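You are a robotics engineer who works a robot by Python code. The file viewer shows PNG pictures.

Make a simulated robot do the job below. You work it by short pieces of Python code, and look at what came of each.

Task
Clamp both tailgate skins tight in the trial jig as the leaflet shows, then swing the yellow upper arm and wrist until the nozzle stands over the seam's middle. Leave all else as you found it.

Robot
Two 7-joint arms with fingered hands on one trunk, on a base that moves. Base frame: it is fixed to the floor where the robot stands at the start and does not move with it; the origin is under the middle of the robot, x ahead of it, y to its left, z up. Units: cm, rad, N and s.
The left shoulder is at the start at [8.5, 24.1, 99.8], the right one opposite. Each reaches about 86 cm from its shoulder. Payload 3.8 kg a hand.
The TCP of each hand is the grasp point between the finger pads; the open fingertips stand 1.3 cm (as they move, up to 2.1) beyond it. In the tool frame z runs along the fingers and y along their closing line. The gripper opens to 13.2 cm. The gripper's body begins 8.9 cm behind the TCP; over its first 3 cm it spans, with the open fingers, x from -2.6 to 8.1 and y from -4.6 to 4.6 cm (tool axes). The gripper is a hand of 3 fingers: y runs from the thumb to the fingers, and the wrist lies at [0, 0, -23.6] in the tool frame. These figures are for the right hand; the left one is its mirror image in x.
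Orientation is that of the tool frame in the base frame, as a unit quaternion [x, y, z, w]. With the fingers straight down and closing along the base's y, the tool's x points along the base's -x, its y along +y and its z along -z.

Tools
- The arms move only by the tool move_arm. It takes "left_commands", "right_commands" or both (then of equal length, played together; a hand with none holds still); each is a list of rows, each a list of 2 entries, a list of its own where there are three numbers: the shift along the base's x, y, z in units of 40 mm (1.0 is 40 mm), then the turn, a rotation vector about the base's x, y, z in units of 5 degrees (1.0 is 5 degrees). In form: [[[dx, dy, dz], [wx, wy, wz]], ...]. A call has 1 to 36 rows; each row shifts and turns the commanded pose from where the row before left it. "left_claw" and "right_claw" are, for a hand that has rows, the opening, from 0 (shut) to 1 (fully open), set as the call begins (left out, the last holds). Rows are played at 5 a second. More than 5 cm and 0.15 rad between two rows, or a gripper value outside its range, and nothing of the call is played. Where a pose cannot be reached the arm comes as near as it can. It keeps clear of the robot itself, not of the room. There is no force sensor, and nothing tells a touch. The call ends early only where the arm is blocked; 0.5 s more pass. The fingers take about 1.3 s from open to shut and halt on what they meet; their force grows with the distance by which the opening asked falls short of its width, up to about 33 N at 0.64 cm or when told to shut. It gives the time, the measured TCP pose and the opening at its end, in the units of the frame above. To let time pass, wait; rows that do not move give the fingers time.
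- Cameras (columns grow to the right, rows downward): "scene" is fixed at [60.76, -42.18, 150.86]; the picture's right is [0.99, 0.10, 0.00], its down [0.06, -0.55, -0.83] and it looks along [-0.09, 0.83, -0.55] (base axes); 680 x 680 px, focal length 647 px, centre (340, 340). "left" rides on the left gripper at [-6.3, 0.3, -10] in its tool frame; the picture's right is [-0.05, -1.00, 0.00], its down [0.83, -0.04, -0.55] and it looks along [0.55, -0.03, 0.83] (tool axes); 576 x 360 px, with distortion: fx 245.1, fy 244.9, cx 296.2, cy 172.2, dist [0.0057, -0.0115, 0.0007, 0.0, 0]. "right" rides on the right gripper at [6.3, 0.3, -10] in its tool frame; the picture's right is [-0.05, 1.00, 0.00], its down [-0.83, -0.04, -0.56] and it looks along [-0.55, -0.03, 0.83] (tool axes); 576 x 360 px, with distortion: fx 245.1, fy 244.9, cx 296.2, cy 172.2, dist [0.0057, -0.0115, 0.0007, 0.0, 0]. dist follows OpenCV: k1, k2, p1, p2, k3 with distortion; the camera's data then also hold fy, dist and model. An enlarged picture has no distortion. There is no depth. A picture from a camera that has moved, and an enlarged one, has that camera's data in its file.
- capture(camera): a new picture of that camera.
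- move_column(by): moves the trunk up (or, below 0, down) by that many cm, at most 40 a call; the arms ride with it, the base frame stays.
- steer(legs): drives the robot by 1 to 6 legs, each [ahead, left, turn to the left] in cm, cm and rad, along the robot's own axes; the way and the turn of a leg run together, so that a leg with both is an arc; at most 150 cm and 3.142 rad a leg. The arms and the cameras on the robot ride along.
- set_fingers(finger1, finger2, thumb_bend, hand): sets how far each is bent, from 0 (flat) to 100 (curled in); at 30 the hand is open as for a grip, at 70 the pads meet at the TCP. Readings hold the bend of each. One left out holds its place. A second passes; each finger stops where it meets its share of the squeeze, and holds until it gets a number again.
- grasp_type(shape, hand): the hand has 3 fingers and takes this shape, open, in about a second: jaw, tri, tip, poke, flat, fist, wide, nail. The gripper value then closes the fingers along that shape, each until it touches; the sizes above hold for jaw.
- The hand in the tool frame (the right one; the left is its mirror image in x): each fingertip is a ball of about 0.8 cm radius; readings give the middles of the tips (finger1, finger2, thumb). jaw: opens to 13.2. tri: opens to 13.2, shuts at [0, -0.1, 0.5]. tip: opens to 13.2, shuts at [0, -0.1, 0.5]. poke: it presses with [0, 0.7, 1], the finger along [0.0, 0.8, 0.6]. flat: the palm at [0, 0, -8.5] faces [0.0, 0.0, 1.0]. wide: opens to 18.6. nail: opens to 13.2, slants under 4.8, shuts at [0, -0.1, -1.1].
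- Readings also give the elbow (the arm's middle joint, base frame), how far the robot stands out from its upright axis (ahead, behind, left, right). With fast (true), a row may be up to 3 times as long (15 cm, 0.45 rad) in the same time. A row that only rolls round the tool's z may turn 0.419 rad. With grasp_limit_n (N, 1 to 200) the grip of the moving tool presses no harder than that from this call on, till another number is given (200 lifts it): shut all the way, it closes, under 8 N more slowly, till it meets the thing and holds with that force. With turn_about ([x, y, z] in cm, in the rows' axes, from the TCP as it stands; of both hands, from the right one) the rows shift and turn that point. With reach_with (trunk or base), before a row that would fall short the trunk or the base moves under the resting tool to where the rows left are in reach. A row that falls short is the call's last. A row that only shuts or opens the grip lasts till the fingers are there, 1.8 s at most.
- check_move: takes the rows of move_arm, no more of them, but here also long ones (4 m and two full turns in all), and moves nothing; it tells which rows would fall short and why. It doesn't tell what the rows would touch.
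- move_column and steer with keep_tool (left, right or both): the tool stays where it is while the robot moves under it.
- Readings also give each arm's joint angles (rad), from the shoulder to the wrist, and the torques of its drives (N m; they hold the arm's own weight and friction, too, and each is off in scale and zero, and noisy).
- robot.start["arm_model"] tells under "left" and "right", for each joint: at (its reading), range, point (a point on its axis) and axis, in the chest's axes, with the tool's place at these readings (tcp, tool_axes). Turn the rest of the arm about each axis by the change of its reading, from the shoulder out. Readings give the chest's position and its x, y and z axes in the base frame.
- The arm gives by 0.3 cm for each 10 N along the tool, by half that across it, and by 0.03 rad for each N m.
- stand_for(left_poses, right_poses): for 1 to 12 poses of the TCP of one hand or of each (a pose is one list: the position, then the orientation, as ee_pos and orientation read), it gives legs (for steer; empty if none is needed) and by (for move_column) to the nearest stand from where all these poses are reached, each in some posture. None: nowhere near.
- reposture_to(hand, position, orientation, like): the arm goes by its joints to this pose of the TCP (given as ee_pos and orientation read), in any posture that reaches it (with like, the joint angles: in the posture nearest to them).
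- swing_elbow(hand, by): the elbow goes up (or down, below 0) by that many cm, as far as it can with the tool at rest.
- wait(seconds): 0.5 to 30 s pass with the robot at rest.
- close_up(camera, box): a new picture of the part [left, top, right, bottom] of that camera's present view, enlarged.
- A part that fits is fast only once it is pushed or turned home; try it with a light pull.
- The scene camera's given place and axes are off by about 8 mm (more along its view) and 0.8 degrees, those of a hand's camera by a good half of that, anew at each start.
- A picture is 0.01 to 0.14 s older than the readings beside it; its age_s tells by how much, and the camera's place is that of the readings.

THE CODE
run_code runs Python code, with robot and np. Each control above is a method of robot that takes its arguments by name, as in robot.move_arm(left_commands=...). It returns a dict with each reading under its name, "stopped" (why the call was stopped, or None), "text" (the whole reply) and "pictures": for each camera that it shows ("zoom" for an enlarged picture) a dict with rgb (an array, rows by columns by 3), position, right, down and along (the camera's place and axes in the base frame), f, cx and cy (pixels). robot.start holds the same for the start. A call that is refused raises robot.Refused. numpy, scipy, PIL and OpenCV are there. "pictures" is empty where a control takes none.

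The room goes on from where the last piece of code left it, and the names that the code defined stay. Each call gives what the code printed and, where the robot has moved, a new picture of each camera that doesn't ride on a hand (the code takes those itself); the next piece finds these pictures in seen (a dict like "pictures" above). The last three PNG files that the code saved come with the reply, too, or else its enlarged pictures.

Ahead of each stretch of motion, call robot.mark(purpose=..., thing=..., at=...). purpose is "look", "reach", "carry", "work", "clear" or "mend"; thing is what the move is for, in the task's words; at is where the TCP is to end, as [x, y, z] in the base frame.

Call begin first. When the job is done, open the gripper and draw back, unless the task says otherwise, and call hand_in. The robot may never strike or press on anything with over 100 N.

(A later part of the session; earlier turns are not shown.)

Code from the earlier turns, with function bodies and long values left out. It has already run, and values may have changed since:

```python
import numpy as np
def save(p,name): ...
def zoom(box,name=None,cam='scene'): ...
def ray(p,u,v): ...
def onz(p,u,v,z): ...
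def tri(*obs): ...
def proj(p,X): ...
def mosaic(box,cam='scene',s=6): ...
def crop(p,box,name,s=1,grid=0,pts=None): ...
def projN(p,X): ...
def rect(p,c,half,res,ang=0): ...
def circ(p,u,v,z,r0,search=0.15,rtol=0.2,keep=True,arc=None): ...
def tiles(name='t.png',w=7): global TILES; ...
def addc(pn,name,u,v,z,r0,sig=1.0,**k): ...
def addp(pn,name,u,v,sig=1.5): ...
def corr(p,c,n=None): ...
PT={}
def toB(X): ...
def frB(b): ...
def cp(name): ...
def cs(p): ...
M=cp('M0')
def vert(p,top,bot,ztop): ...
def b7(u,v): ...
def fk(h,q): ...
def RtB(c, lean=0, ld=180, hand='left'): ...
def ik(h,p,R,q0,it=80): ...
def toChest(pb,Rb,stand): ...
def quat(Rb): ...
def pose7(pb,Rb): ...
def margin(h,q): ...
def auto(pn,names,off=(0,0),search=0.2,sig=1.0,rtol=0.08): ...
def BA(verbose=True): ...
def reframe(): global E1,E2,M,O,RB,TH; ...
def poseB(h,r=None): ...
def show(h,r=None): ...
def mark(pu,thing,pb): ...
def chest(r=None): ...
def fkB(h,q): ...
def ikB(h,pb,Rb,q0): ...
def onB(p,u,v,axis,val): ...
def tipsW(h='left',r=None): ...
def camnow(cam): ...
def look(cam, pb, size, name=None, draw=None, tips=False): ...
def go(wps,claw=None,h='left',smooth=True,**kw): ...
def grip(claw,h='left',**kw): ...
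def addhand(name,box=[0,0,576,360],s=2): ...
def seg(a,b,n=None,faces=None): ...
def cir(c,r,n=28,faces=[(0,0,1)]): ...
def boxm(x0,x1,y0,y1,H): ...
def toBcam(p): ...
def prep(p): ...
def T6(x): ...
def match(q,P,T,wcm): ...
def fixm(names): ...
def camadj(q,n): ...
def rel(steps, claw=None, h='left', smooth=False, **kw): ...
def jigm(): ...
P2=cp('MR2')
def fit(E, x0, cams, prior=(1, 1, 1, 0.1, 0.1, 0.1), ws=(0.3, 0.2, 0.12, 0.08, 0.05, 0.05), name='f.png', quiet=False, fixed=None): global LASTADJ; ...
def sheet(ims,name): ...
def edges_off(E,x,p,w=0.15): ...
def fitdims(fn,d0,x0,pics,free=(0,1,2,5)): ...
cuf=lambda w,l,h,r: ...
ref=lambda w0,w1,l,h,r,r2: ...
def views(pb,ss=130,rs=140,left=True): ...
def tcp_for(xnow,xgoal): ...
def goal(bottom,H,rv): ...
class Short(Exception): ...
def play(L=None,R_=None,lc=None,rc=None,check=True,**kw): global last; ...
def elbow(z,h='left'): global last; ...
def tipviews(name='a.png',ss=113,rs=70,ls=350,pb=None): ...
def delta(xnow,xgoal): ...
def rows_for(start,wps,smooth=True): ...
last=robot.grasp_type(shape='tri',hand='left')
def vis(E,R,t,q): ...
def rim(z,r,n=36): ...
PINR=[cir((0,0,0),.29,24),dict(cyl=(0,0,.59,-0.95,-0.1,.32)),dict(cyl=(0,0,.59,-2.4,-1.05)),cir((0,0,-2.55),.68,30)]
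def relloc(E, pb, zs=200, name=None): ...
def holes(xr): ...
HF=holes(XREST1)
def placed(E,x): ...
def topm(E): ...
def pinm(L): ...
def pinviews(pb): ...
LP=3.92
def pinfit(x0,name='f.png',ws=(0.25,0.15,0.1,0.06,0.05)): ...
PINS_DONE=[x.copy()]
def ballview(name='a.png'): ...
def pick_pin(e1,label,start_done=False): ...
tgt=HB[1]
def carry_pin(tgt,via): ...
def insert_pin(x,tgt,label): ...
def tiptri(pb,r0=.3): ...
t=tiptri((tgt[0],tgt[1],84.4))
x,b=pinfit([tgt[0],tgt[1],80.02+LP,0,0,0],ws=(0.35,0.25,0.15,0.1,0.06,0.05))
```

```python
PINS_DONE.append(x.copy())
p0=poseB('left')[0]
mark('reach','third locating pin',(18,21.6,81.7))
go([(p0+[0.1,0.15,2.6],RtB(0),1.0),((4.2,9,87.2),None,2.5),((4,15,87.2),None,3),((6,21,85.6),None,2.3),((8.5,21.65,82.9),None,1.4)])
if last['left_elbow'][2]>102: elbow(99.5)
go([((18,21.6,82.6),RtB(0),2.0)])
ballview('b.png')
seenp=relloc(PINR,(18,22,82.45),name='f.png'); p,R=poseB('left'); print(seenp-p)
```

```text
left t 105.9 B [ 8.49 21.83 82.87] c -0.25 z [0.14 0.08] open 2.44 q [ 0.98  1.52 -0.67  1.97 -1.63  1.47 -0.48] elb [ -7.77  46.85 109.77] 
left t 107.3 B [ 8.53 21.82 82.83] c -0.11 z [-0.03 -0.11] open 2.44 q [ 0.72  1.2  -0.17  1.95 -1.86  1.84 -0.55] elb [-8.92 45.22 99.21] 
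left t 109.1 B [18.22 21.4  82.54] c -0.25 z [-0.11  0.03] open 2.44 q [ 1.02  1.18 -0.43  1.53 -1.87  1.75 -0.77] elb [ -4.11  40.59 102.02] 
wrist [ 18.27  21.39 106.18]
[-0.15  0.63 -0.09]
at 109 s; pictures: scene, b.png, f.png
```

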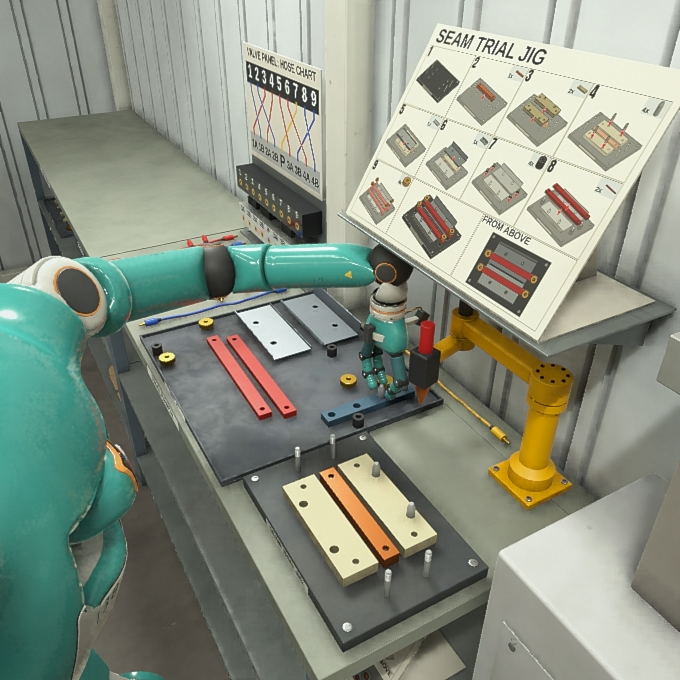

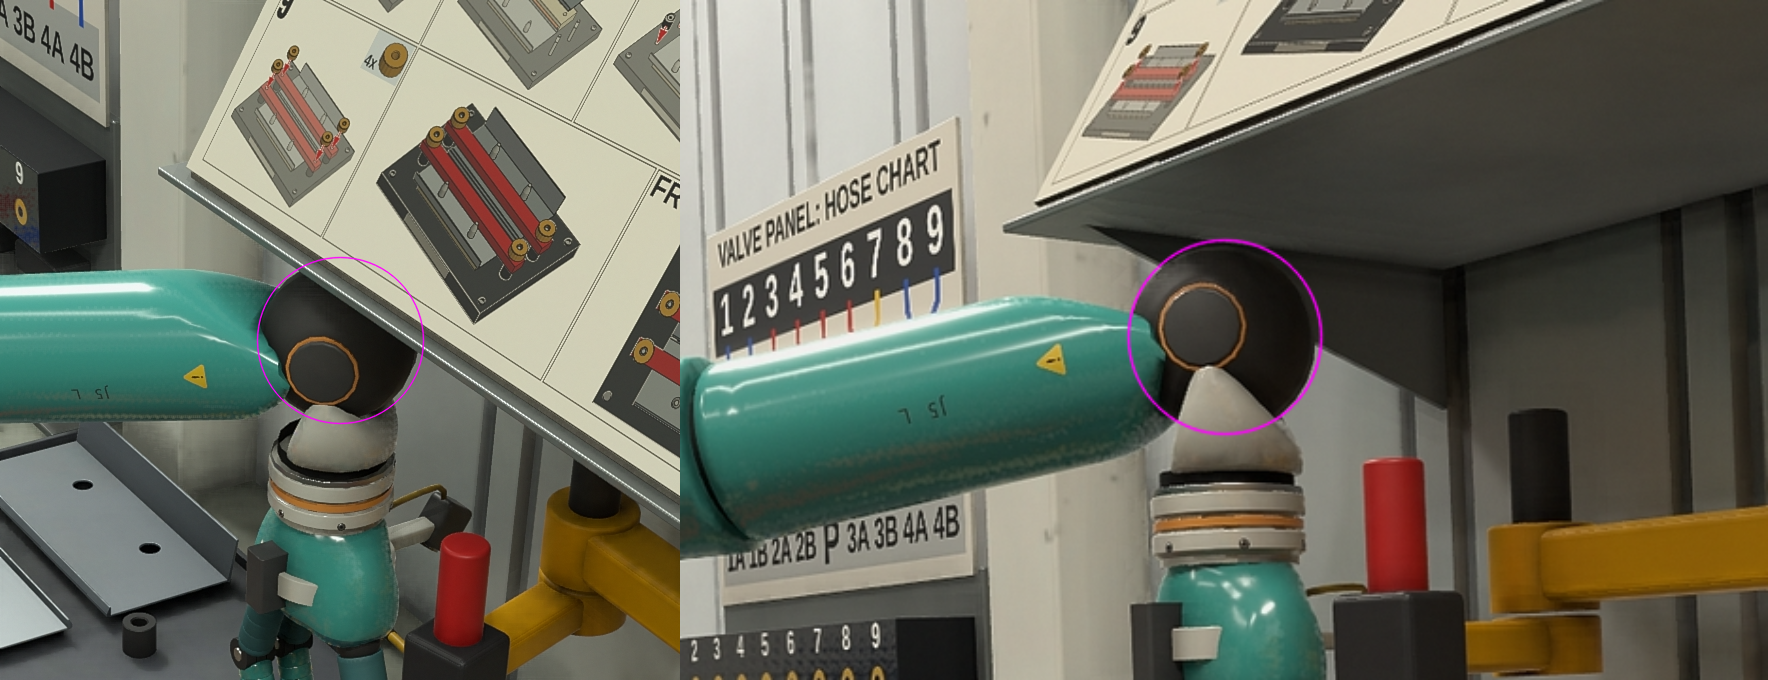

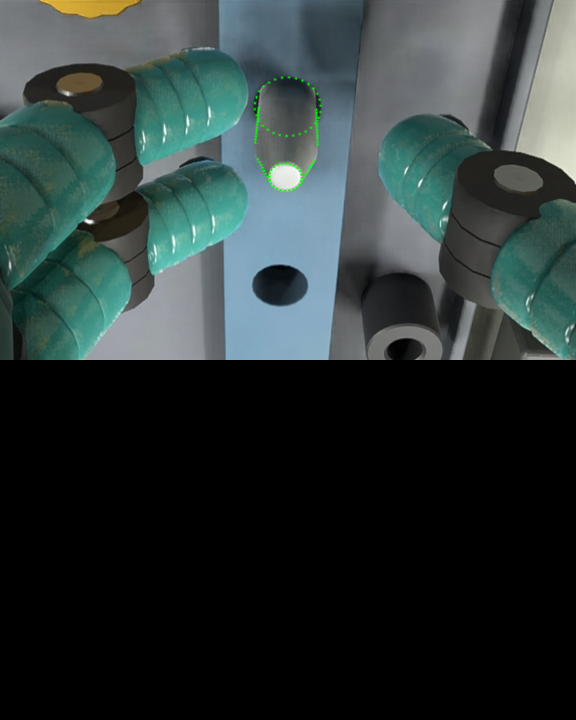

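```python
def pick_pin2(e1):
    seenp=relloc(PINR,(e1,22,82.45)); p,R=poseB('left')
    want=seenp+np.array([0,-0.42,0]); want[2]=81.72; d=want-p; print('seen',seenp,'d',d)
    assert np.abs(d[:2]).max()<0.6
    rel([((d[0],d[1],d[2]*0.4),None,0.5),((0,0,d[2]*0.6),None,0.4)])
    seenp=relloc(PINR,(e1,22,82.45)); p,R=poseB('left'); d=(seenp-p)[:2]-[0,0.42]; print('residual',d)
    if np.abs(d).max()>0.2: rel([((d[0]*.8,d[1]*.8,0),None,0.5)]); seenp=relloc(PINR,(e1,22,82.45))
    grip(0,grasp_limit_n=8)
    l=look('left',(e1,22.1,82),100)
    uv,r=circ(l,*projN(l,frB([e1,22.0,82.45])),82.45,.3,search=0.35,keep=False,rtol=0.1); sh=toB(onz(l,*uv,82.45))-seenp; print('tip shift',sh,r)
    return sh
sh=pick_pin2(18)
tgt=HF[1]
mark('carry','third locating pin',(tgt[0],tgt[1]-0.4,83.5))
z=poseB('left')[0][2]
rel([((-0.6*sh[0],-0.6*sh[1],0.15),None,0.3),((0,0,min(1.55,83.4-z-0.15)),None,0.5)])
tipviews(rs=70,ls=200,ss=80,pb=(18,22,82.5)); print(last['left_fingertips'])
```

```text
seen [18.07 22.03 82.45] d [-0.15  0.21 -0.82]
left t 109.9 B [18.03 21.78 81.81] c -0.25 z [0. 0.] open 2.44 q [ 1.01  1.18 -0.43  1.54 -1.88  1.73 -0.77] elb [ -4.52  41.09 101.79] 
residual [ 0.08 -0.21]
left t 110.4 B [17.96 21.68 81.73] c -0.25 z [0. 0.] open 2.44 q [ 1.01  1.18 -0.43  1.54 -1.88  1.73 -0.77] elb [ -4.62  40.83 101.68] 
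left t 111.9 B [17.95 21.71 81.72] c -0.25 z [0. 0.] open 0.36 q [ 1.    1.18 -0.43  1.54 -1.88  1.73 -0.77] elb [ -4.62  40.83 101.68] 
tips [[-1.19, 0.79, 0.44], [1.17, 0.59, 0.41], [-0.03, -1.07, 0.37]] [70.0, 71.0, 68.0]
tip shift [ 0.03 -0.13 -0.  ] 0.29906671148293734
left t 113.4 B [18.07 21.68 83.35] c -0.25 z [0. 0.] open 0.16 q [ 1.03  1.2  -0.42  1.55 -1.86  1.76 -0.76] elb [ -4.29  41.22 102.14] 
tipsB [array([19.27, 22.46, 82.91]), array([16.86, 22.25, 82.98]), array([18.07, 20.91, 83.07])]
[[-1.19, 0.79, 0.44], [1.22, 0.57, 0.37], [0.0, -0.77, 0.28]]
at 113 s; pictures: scene, tt.png, a.png
```

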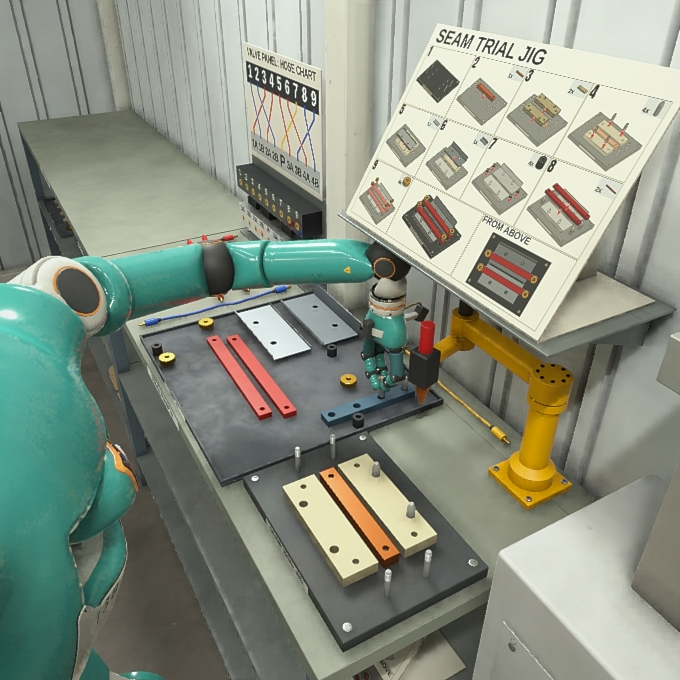

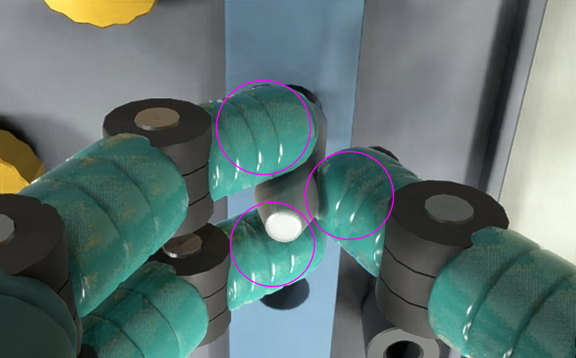

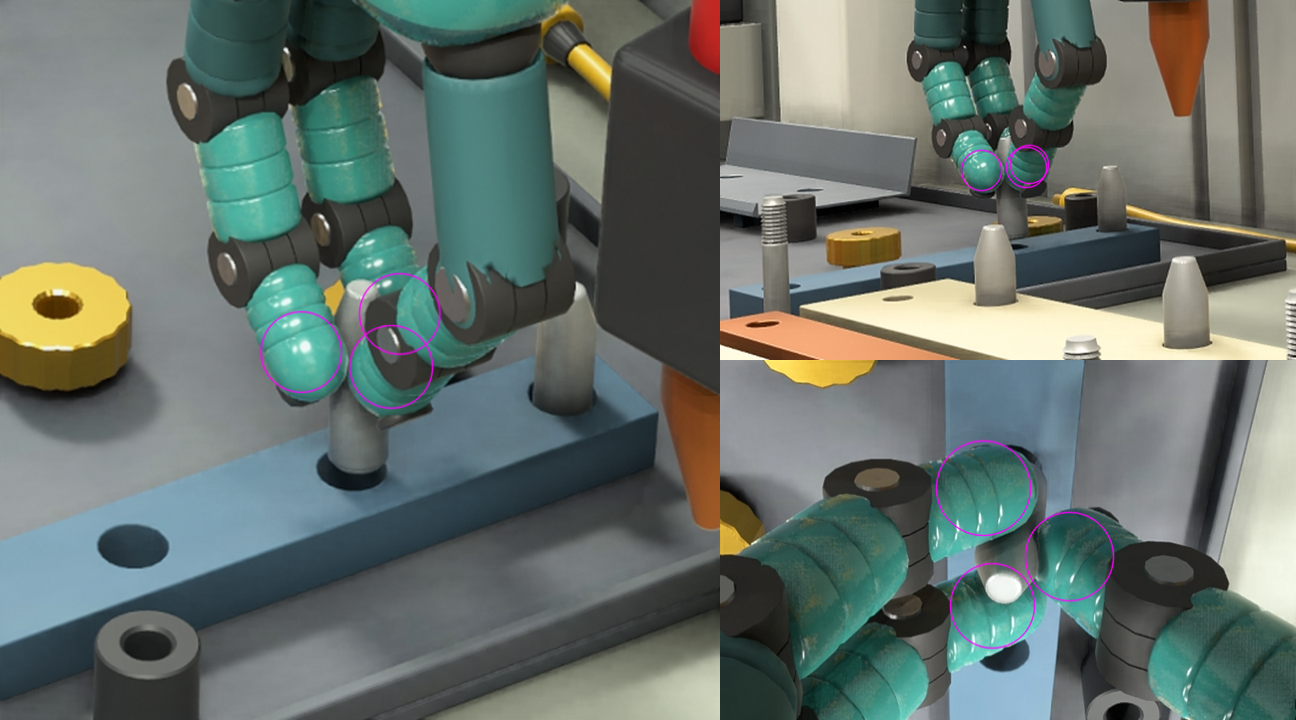

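```python
def carry_pin(tgt,via):
    p0=poseB('left')[0]
    go([((p0[0]-1.5,p0[1],p0[2]+0.2),None,1.5),((8,p0[1],p0[2]+0.25),None,2.5),((6,20.5,85.5),None,2.0),((4,17.5,88.5),None,2.5)]+via+[((tgt[0],tgt[1]-0.45,87.6),None,2.5),((tgt[0],tgt[1]-0.45,85.55),None,1.2)])
    p=poseB('left')[0]
    return pinfit([p[0],p[1]+0.5,p[2]+0.75,-0.03,0,0],ws=(0.4,0.3,0.2,0.12,0.06,0.05))
x,b=carry_pin(tgt,[((-4,0,88.5),None,3.3)])
```

```text
left t 118.4 B [-6.24 -5.12 85.61] c -0.25 z [0. 0.] open 0.08 q [ 1.61  0.81 -1.11  2.07 -1.7   1.68  0.38] elb [  2.24  23.45 105.94] 
pos [-6.144, -4.591, 86.39] rot deg [-4.77  1.27  0.  ] rcam [-0.04 -0.04  0.02] [ 0.03 -0.05 -0.04] lcam [-0.05  0.    0.05] [-0.01  0.04 -0.02] n 650 inl 0.95
  bottom [-6.23 -4.92 82.48]
at 118 s; pictures: scene, f.png
```

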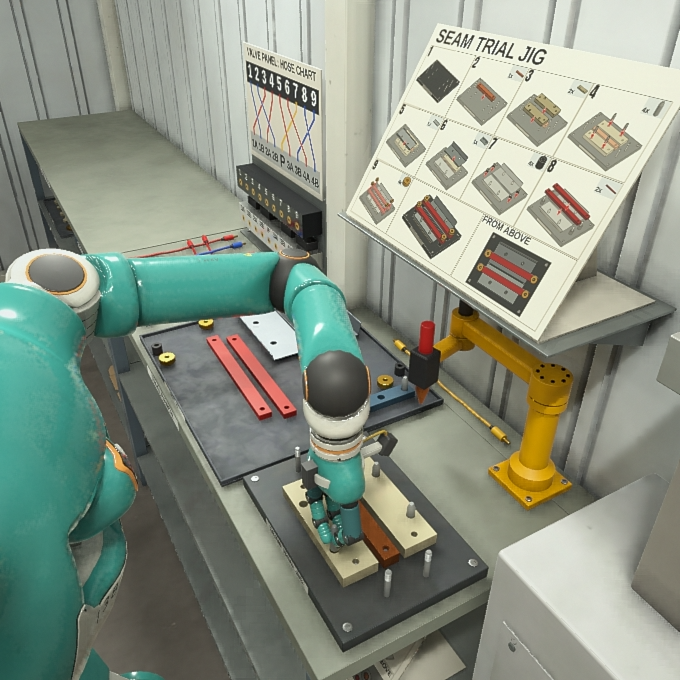

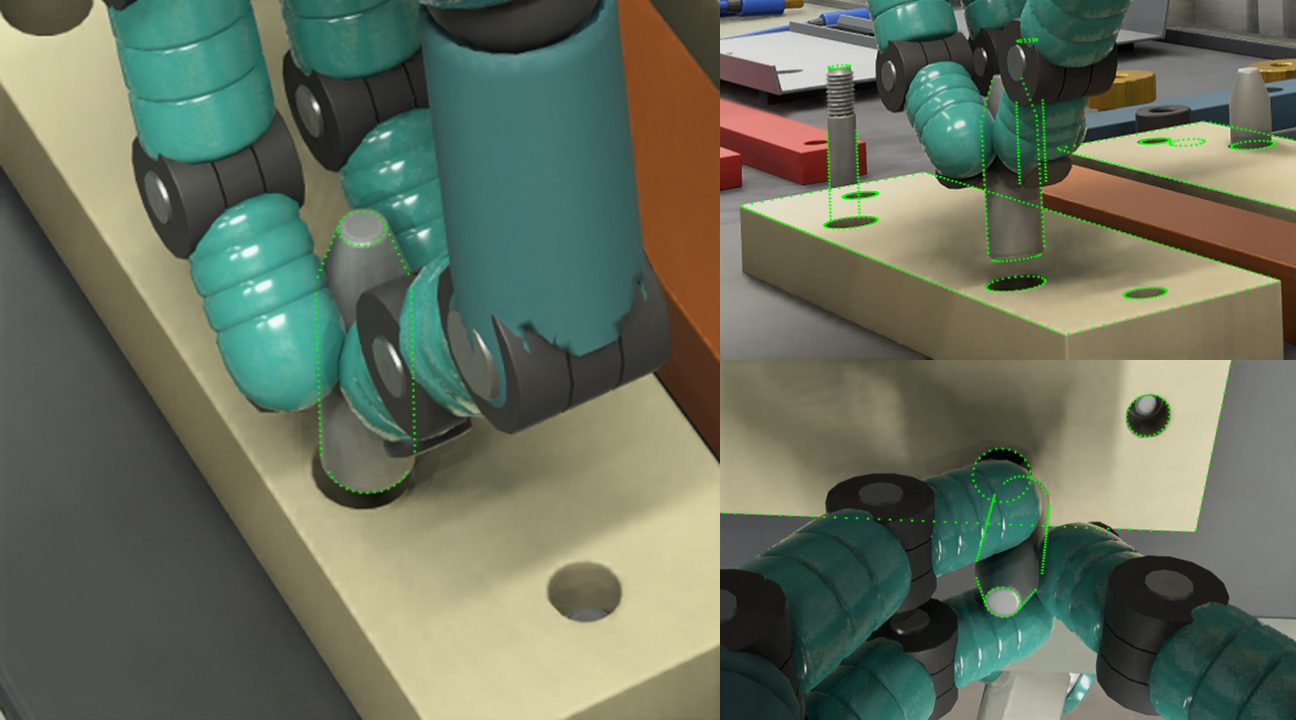

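```python
def insert_pin(x,tgt,label):
    xg=np.r_[tgt[0],tgt[1],82.05+LP,0,0,0]
    d,w=delta(x,xg); print(d,w)
    mark('work',label,poseB('left')[0]+d-[0,0,1.6])
    rel([(d,w,0.25,0.03)])
    x,b=pinfit(xg,None)
    e=np.array(tgt[:2])-b[:2]
    assert np.abs(e).max()<0.3 and np.abs(np.degrees(x[3:5])).max()<2.5,(e,x)
    rel([((0.8*e[0],0.8*e[1],-0.03),None,0.3),((0,0,80.45-b[2]),None,0.32)])
    t=tiptri((tgt[0],tgt[1],84.4))
    if np.linalg.norm(t[:2]-tgt[:2])<0.35 and t[2]<84.75:
        grip(2.3/13.2)
        return pinfit([tgt[0],tgt[1],80.02+LP,0,0,0],ws=(0.35,0.25,0.15,0.1,0.06,0.05))
    tipviews(rs=60,ls=200,ss=70); raise Exception('not in')
x,b=insert_pin(x,tgt,'third locating pin')
```

```text
[ 0.11  0.2  -0.46] [ 4.77 -1.27 -0.  ]
left t 119.4 B [-5.98 -4.67 85.14] c -0.27 z [1.28 4.88] open 0.08 q [ 1.64  0.77 -1.15  2.02 -1.7   1.74  0.39] elb [  2.15  21.85 106.56] 
pos [-5.979, -4.269, 86.018] rot deg [-0.2   0.22  0.  ] rcam [-0.04 -0.04  0.04] [ 0.01 -0.04 -0.04] lcam [-0.11  0.01  0.05] [ 0.01  0.07 -0.02] n 662 inl 0.94
  bottom [-5.99 -4.28 82.1 ]
left t 121.1 B [-6.   -4.79 83.62] c -0.27 z [1.28 4.88] open 0.07 q [ 1.61  0.76 -1.17  2.02 -1.73  1.72  0.39] elb [  2.18  21.77 105.64] 
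tip [-6.01 -4.42 84.4 ] [0.09, 0.09]
left t 122.2 B [-5.98 -4.75 83.61] c -0.27 z [1.28 4.88] open 2.44 q [ 1.61  0.76 -1.17  2.02 -1.73  1.72  0.39] elb [  2.18  21.77 105.64] 
tips [[-1.22, 1.97, 0.52], [1.17, 1.97, 0.54], [-0.03, -1.89, 0.44]] [63.0, 63.0, 63.0]
pos [-6.081, -4.465, 84.017] rot deg [-0.77  0.73 -0.  ] rcam [-0.02 -0.02  0.03] [ 0.01 -0.03 -0.03] lcam [-0.07  0.16  0.04] [ 0.08  0.04 -0.01] n 635 inl 0.92
  bottom [-6.13 -4.52 80.1 ]
at 122 s; pictures: scene, f.png
```

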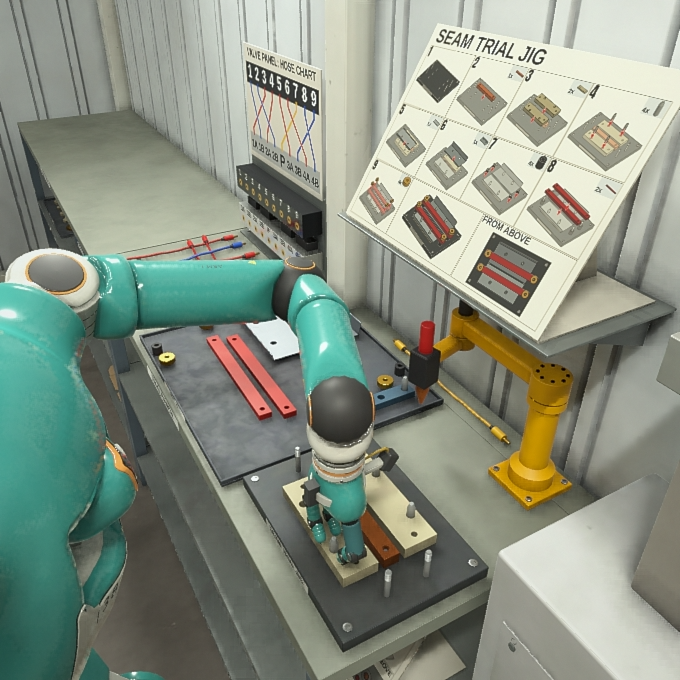

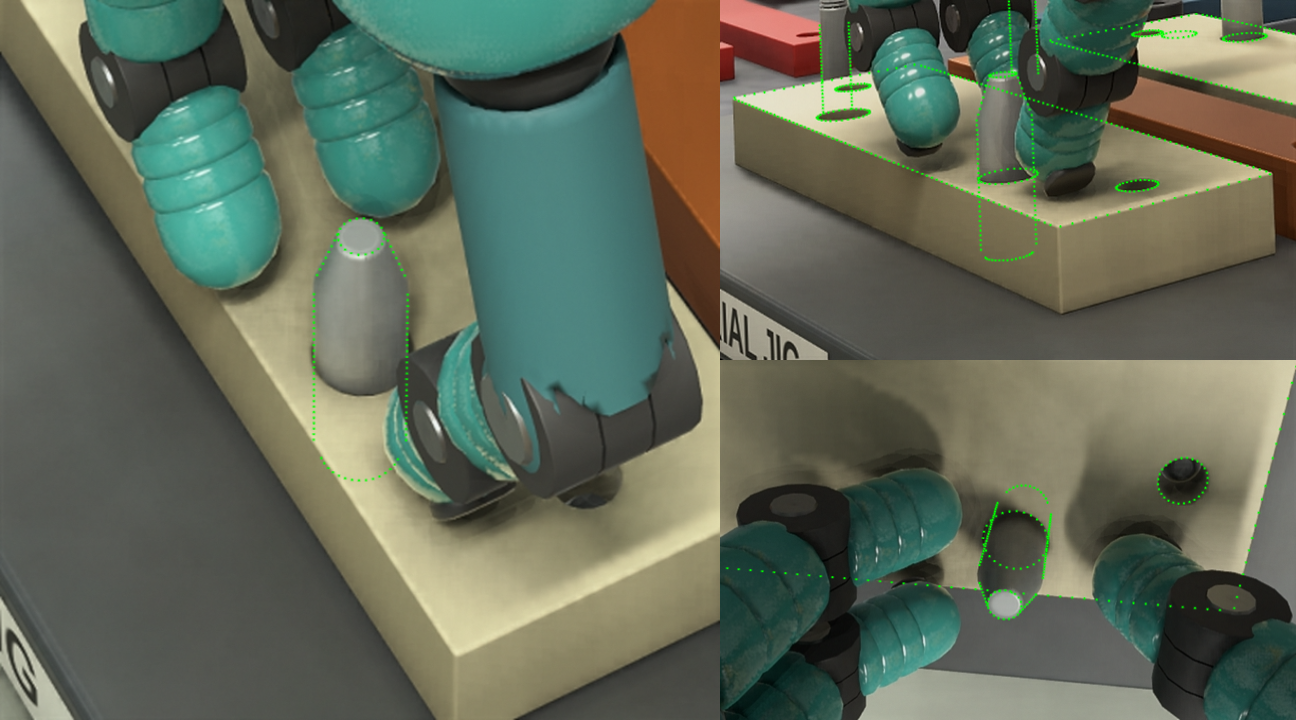

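```python
PINS_DONE.append(x.copy())
p0=poseB('left')[0]
mark('reach','fourth locating pin',(23,21.6,81.7))
go([(p0+[0,0.15,2.6],RtB(0),1.0),((-4,0,87.2),None,2.5),((3.5,15,87.2),None,3.2),((6,21,85.6),None,2.3),((8.5,21.7,82.9),None,1.4)])
if last['left_elbow'][2]>101: elbow(98.5)
go([((20,21.7,82.6),RtB(0),2.2),((22.9,21.7,82.5),None,1.2)])
ballview('b.png')
```

```text
left t 126.5 B [ 8.47 21.73 82.75] c 0.00 z [-0.18 -0.19] open 2.34 q [ 1.21  1.61 -0.97  1.99 -1.57  1.35 -0.47] elb [ -7.18  46.52 112.99] 
left t 128.2 B [ 8.39 21.62 82.76] c 0.00 z [-0.07 -0.22] open 2.34 q [ 0.72  1.18 -0.15  1.96 -1.87  1.86 -0.54] elb [-8.93 44.95 99.16] 
left t 130.7 B [23.13 21.5  82.46] c 0.00 z [-0.19  0.18] open 2.34 q [ 1.18  1.12 -0.52  1.27 -1.91  1.72 -0.92] elb [ -2.12  37.16 102.46] 
wrist [ 23.2   21.42 106.1 ]
at 131 s; pictures: scene, b.png
```

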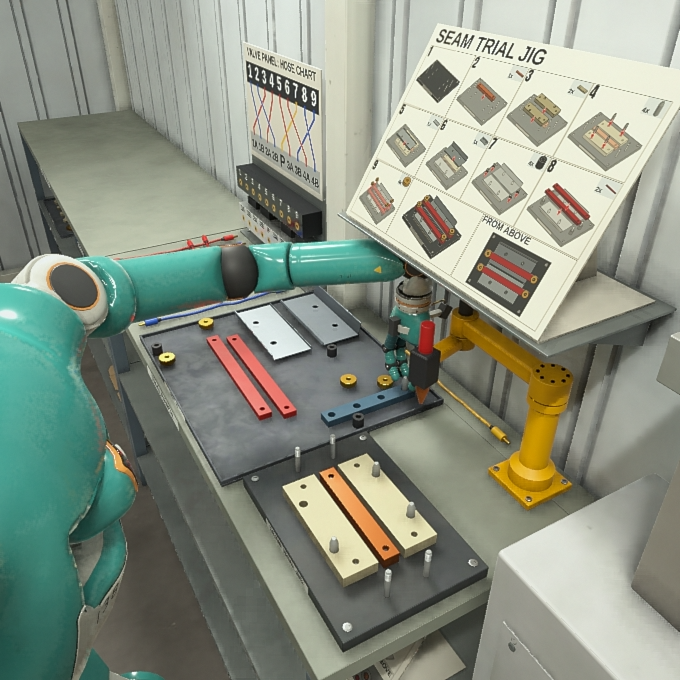

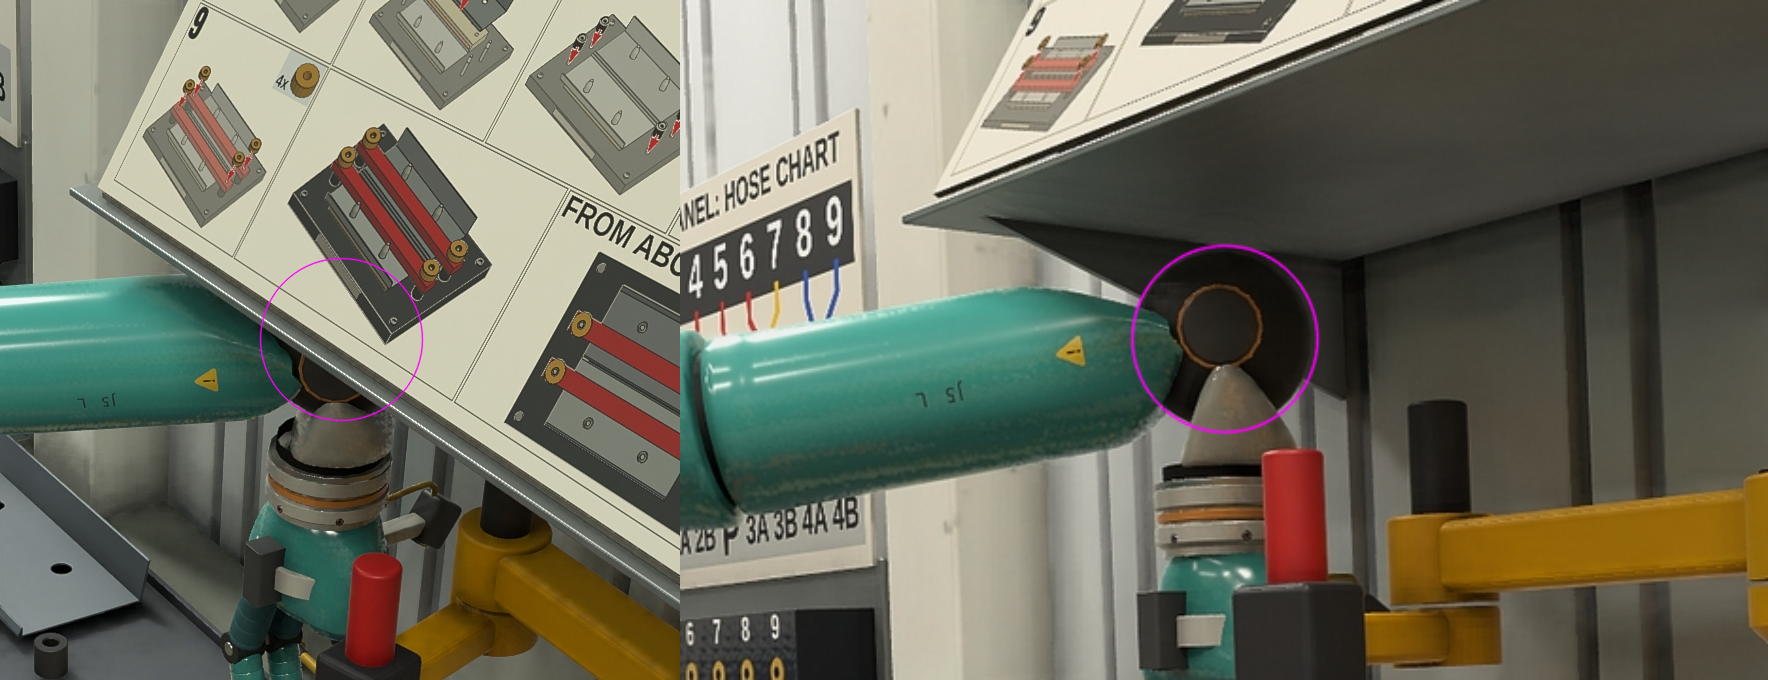

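```python
sh=pick_pin2(23)
tgt=HF[0]
mark('carry','fourth locating pin',(tgt[0],tgt[1]-0.4,83.5))
z=poseB('left')[0][2]
rel([((-0.6*sh[0],-0.6*sh[1],0.15),None,0.3),((0,0,min(1.6,83.45-z-0.15)),None,0.5)])
tipviews(rs=70,ls=200,ss=80,pb=(23,22,82.5)); print(last['left_fingertips'])
```

```text
seen [23.05 21.98 82.45] d [-0.07  0.07 -0.74]
left t 131.6 B [22.92 21.65 81.8 ] c 0.00 z [-0.04  0.25] open 2.34 q [ 1.17  1.11 -0.52  1.27 -1.92  1.71 -0.92] elb [ -2.11  37.75 102.46] 
residual [ 0.01 -0.16]
left t 133.3 B [22.93 21.65 81.8 ] c 0.00 z [-0.04  0.25] open 0.24 q [ 1.17  1.11 -0.52  1.27 -1.92  1.71 -0.92] elb [ -2.11  37.75 102.46] 
tips [[-1.2, 0.72, 0.39], [1.23, 0.82, 0.52], [0.03, -0.94, 0.3]] [71.0, 70.0, 69.0]
tip shift [-0.1   0.04 -0.  ] 0.3008550409948685
left t 134.5 B [22.9  21.64 83.38] c 0.00 z [-0.04  0.25] open 0.17 q [ 1.19  1.13 -0.52  1.28 -1.9   1.74 -0.91] elb [ -1.93  37.4  103.34] 
tipsB [array([24.07, 22.26, 82.89]), array([21.74, 22.29, 82.82]), array([22.87, 20.7 , 83.08])]
[[-1.17, 0.62, 0.49], [1.16, 0.65, 0.56], [0.03, -0.94, 0.3]]
at 134 s; pictures: scene, tt.png, a.png
```

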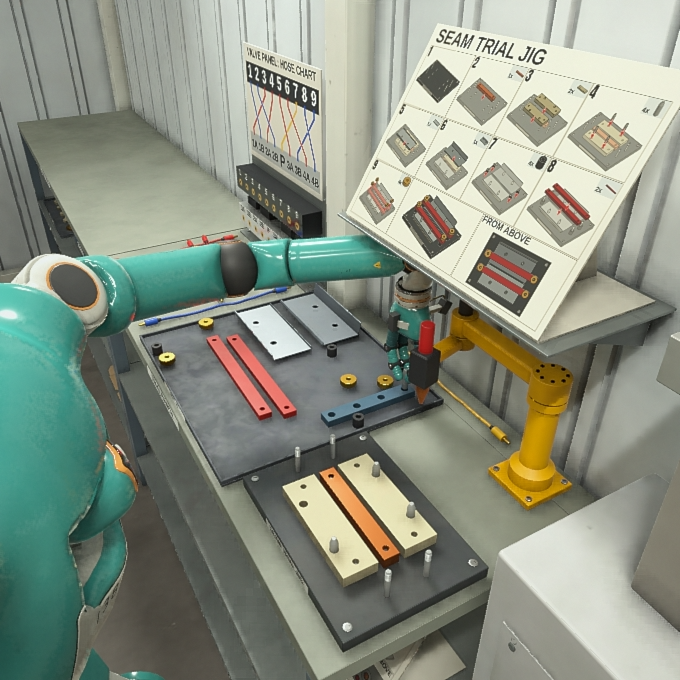

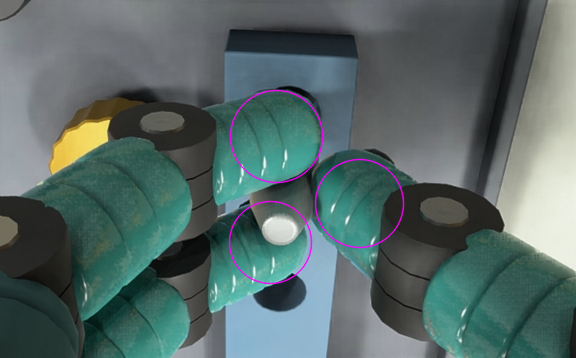

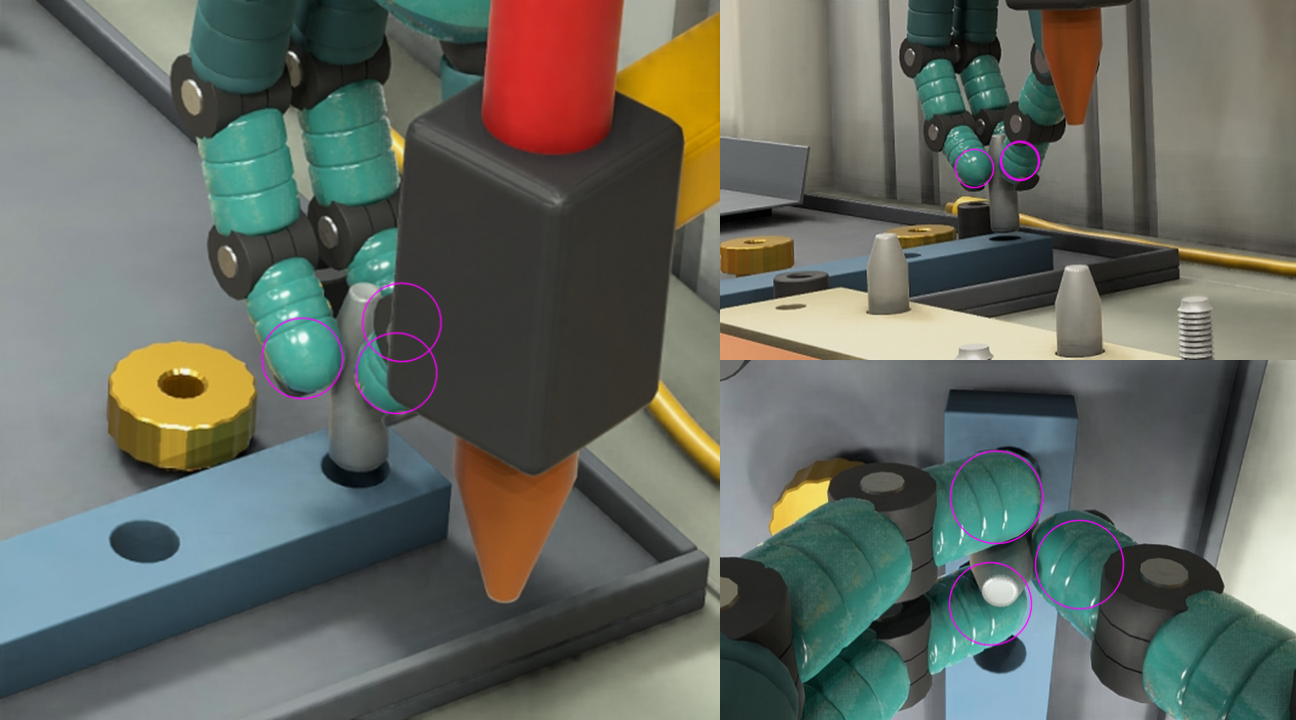

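```python
x,b=carry_pin(tgt,[((-4,7,88.5),None,3.3)])
```

```text
left t 139.3 B [-5.89  4.22 85.69] c 0.00 z [-0.04  0.25] open 0.15 q [ 1.4   1.06 -0.93  2.3  -1.69  1.73  0.31] elb [  0.41  33.25 104.83] 
pos [-5.688, 5.201, 86.226] rot deg [-13.24   2.97  -0.  ] rcam [ 0.01 -0.02  0.01] [ 0.03 -0.04 -0.  ] lcam [0.01 0.11 0.03] [ 0.04  0.01 -0.07] n 476 inl 0.92
  bottom [-5.89  4.3  82.42]
at 139 s; pictures: scene, f.png
```

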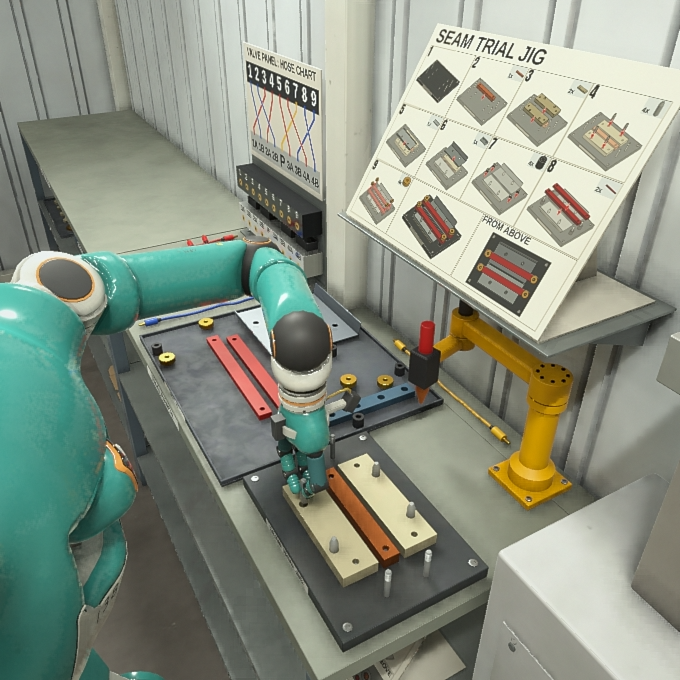

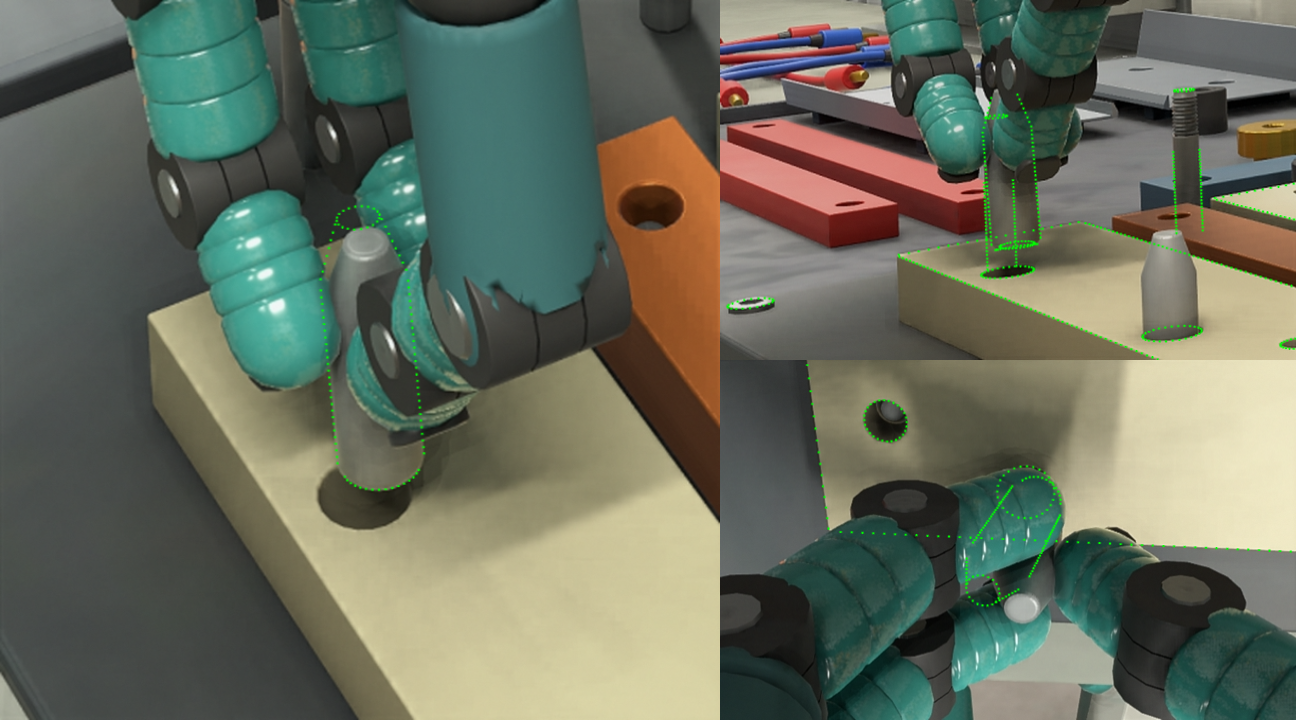

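```python
t=tiptri((-5.9,4.6,86.3))
b0=np.array([-5.89,4.3,82.4]); ax=(t-b0)/np.linalg.norm(t-b0)
x,b=pinfit([*t,-ax[1],ax[0],0],ws=(0.12,0.08,0.06,0.05))
```

```text
tip [-5.89  4.45 86.46] [0.05, 0.05]
pos [-5.912, 4.55, 86.398] rot deg [-3.31 -0.24  0.  ] rcam [ 0.01 -0.02  0.01] [ 0.03 -0.04 -0.  ] lcam [0.   0.12 0.03] [ 0.03  0.   -0.06] n 511 inl 0.91
  bottom [-5.9   4.32 82.49]
at 139 s; pictures: f.png
```

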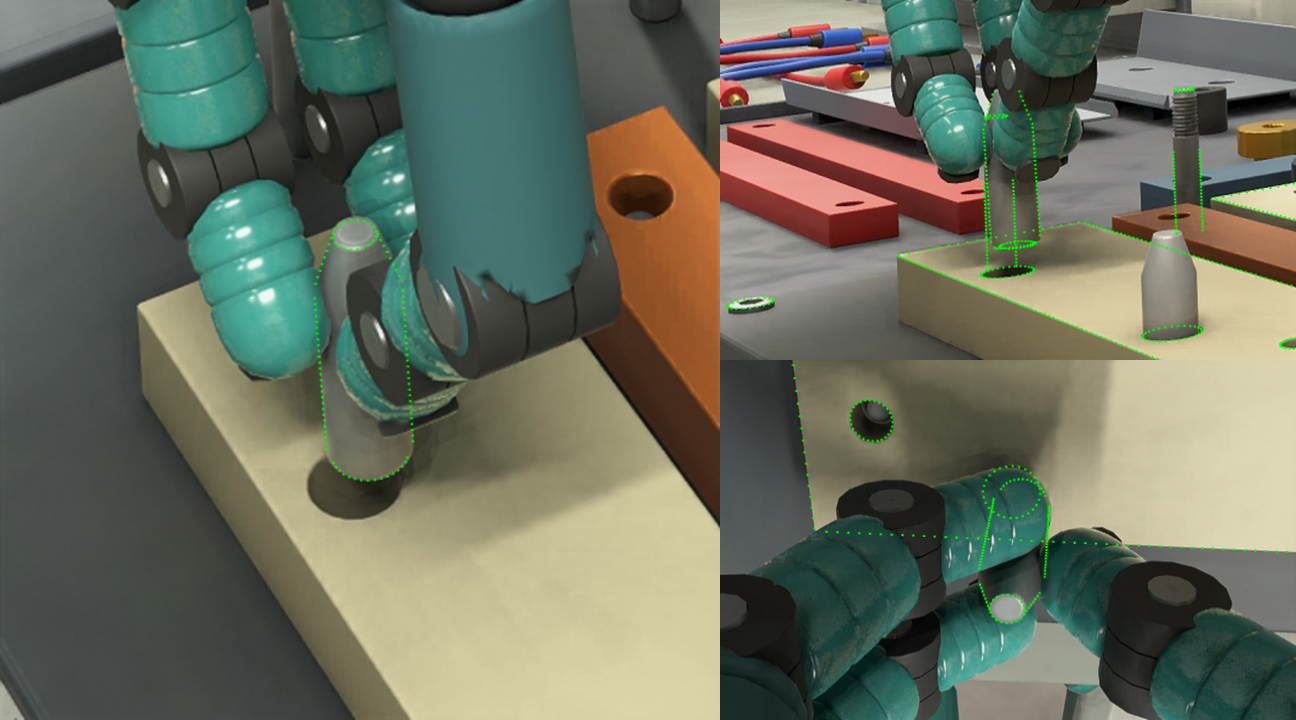

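```python
x,b=insert_pin(x,tgt,'fourth locating pin')
```

```text
[-0.14  0.03 -0.45] [ 3.31  0.24 -0.  ]
left t 140.1 B [-5.9   4.21 85.06] c 0.01 z [-0.4   3.36] open 0.15 q [ 1.44  1.03 -0.99  2.27 -1.68  1.75  0.33] elb [  0.78  31.59 105.43] 
pos [-6.0, 4.53, 85.83] rot deg [-0.28 -0.39 -0.  ] rcam [-0.01  0.01 -0.02] [ 0.05 -0.05 -0.03] lcam [-0.05  0.03  0.01] [ 0.01  0.04 -0.01] n 513 inl 0.90
  bottom [-5.97  4.51 81.91]
left t 141.5 B [-6.08  4.24 83.76] c 0.01 z [-0.18  3.29] open 0.15 q [ 1.41  1.03 -1.01  2.27 -1.73  1.73  0.32] elb [  0.72  31.59 104.8 ] 
tip [-6.09  4.47 84.6 ] [0.01, 0.01]
left t 142.6 B [-6.08  4.25 83.8 ] c 0.01 z [-0.18  3.29] open 2.26 q [ 1.41  1.03 -1.01  2.27 -1.72  1.73  0.32] elb [  0.72  31.59 104.8 ] 
tips [[-1.16, 1.98, 0.49], [1.19, 1.99, 0.59], [0.0, -1.97, 0.43]] [63.0, 63.0, 63.0]
pos [-6.086, 4.498, 84.025] rot deg [-0.54  0.76 -0.  ] rcam [ 0.01  0.   -0.01] [ 0.03 -0.04 -0.01] lcam [ 0.03  0.07 -0.02] [ 0.03 -0.03 -0.02] n 537 inl 0.91
  bottom [-6.14  4.46 80.11]
at 143 s; pictures: scene, f.png
```

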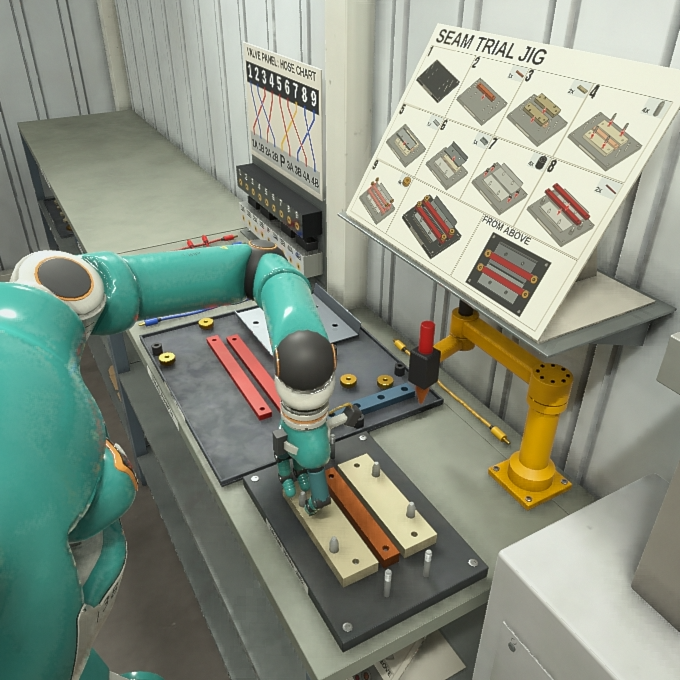

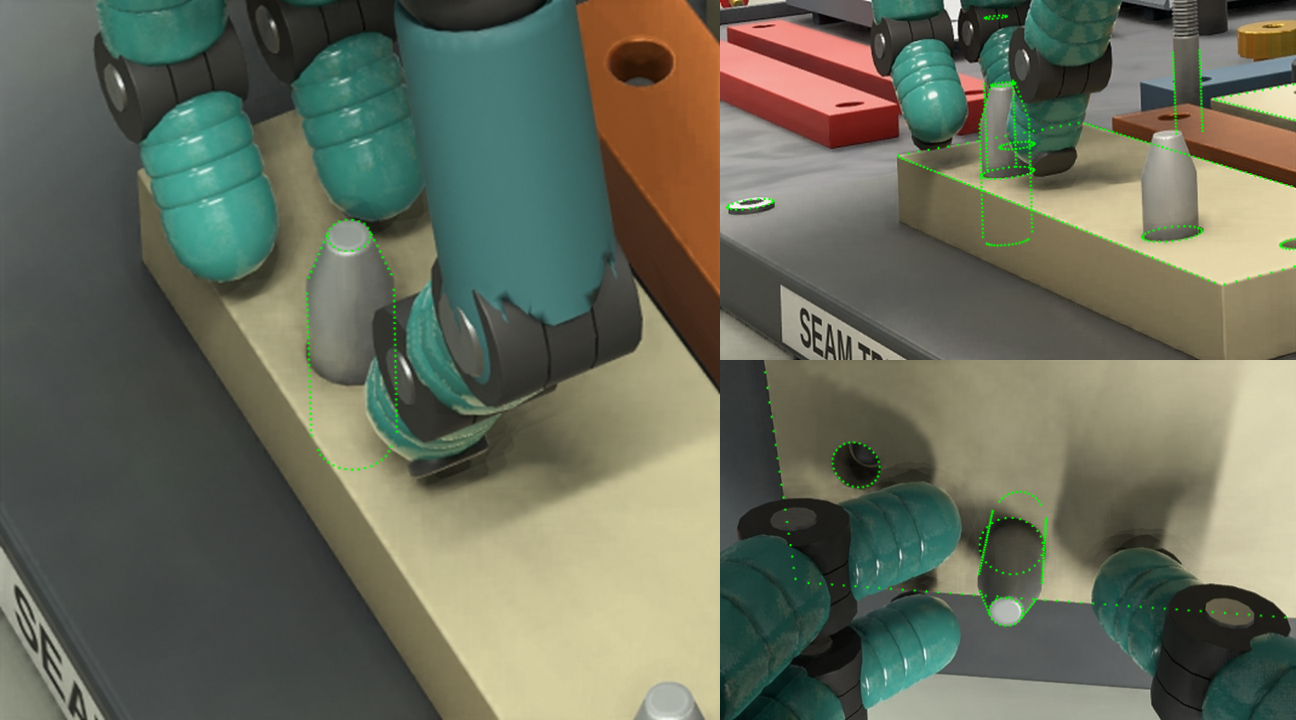

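```python
PINS_DONE.append(x.copy())
L0c,L1c=cp('ML0'),cp('ML1')
for n,o in [('s1 flange far',[(M,625,180),(L0c,255,362),(L1c,226,403)]),('s1 flange near',[(M,857,455),(L0c,548,102),(L1c,528,286)]),('s1 lip far',[(M,840,139),(L0c,84,192),(L1c,129,254)]),('s1 lip near',[(M,1086,398),(L1c,447,117)]),
            ('s2 lip far',[(M,908,122),(L0c,18,130),(L1c,92,201)]),('s2 lip near',[(M,1158,378),(L1c,417,55)]),('s2 flange near',[(M,1385,258),(P2,896,550)]),('s2 flange far',[(M,1115,18),(P2,1028,563)])]:
    X,e=tri(*o); print(n,toB(X),e)
zs_=PT['s1f'][2]; print([toB(PT[n]) for n in('s1f','s1n','s2f','s2n')])
for q in [(865,478),(1083,414),(1161,388),(1370,328),(1103,82)]: print(toB(onz(M,*q,zs_)))
crop(M,[580,0,1420,520],'a.png',s=1.8); look('right',(15,47,80),60,'b.png')
```

```text
s1 flange far [ 6.18 62.38 80.53] [0.0, 0.04, 0.04]
s1 flange near [ 6.17 42.37 80.53] [0.06, 0.08, 0.13]
s1 lip far [14.58 62.43 79.9 ] [0.01, 0.01, 0.01]
s1 lip near [14.53 42.48 79.98] [0.0, 0.0]
s2 lip far [17.33 62.42 79.89] [0.02, 0.02, 0.01]
s2 lip near [17.27 42.47 79.9 ] [0.05, 0.05]
s2 flange near [25.93 42.52 82.03] [0.07, 0.07]
s2 flange far [26.13 62.83 81.81] [0.09, 0.09]
[array([ 8.85, 56.95, 79.45]), array([ 8.84, 47.95, 79.45]), array([22.99, 56.93, 79.45]), array([23.  , 47.93, 79.45])]
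[ 6.49 42.45 79.45]
[14.36 42.38 79.45]
[17.36 42.53 79.45]
[25.4  42.39 79.45]
[25.44 62.39 79.45]
at 143 s; pictures: a.png, b.png
```

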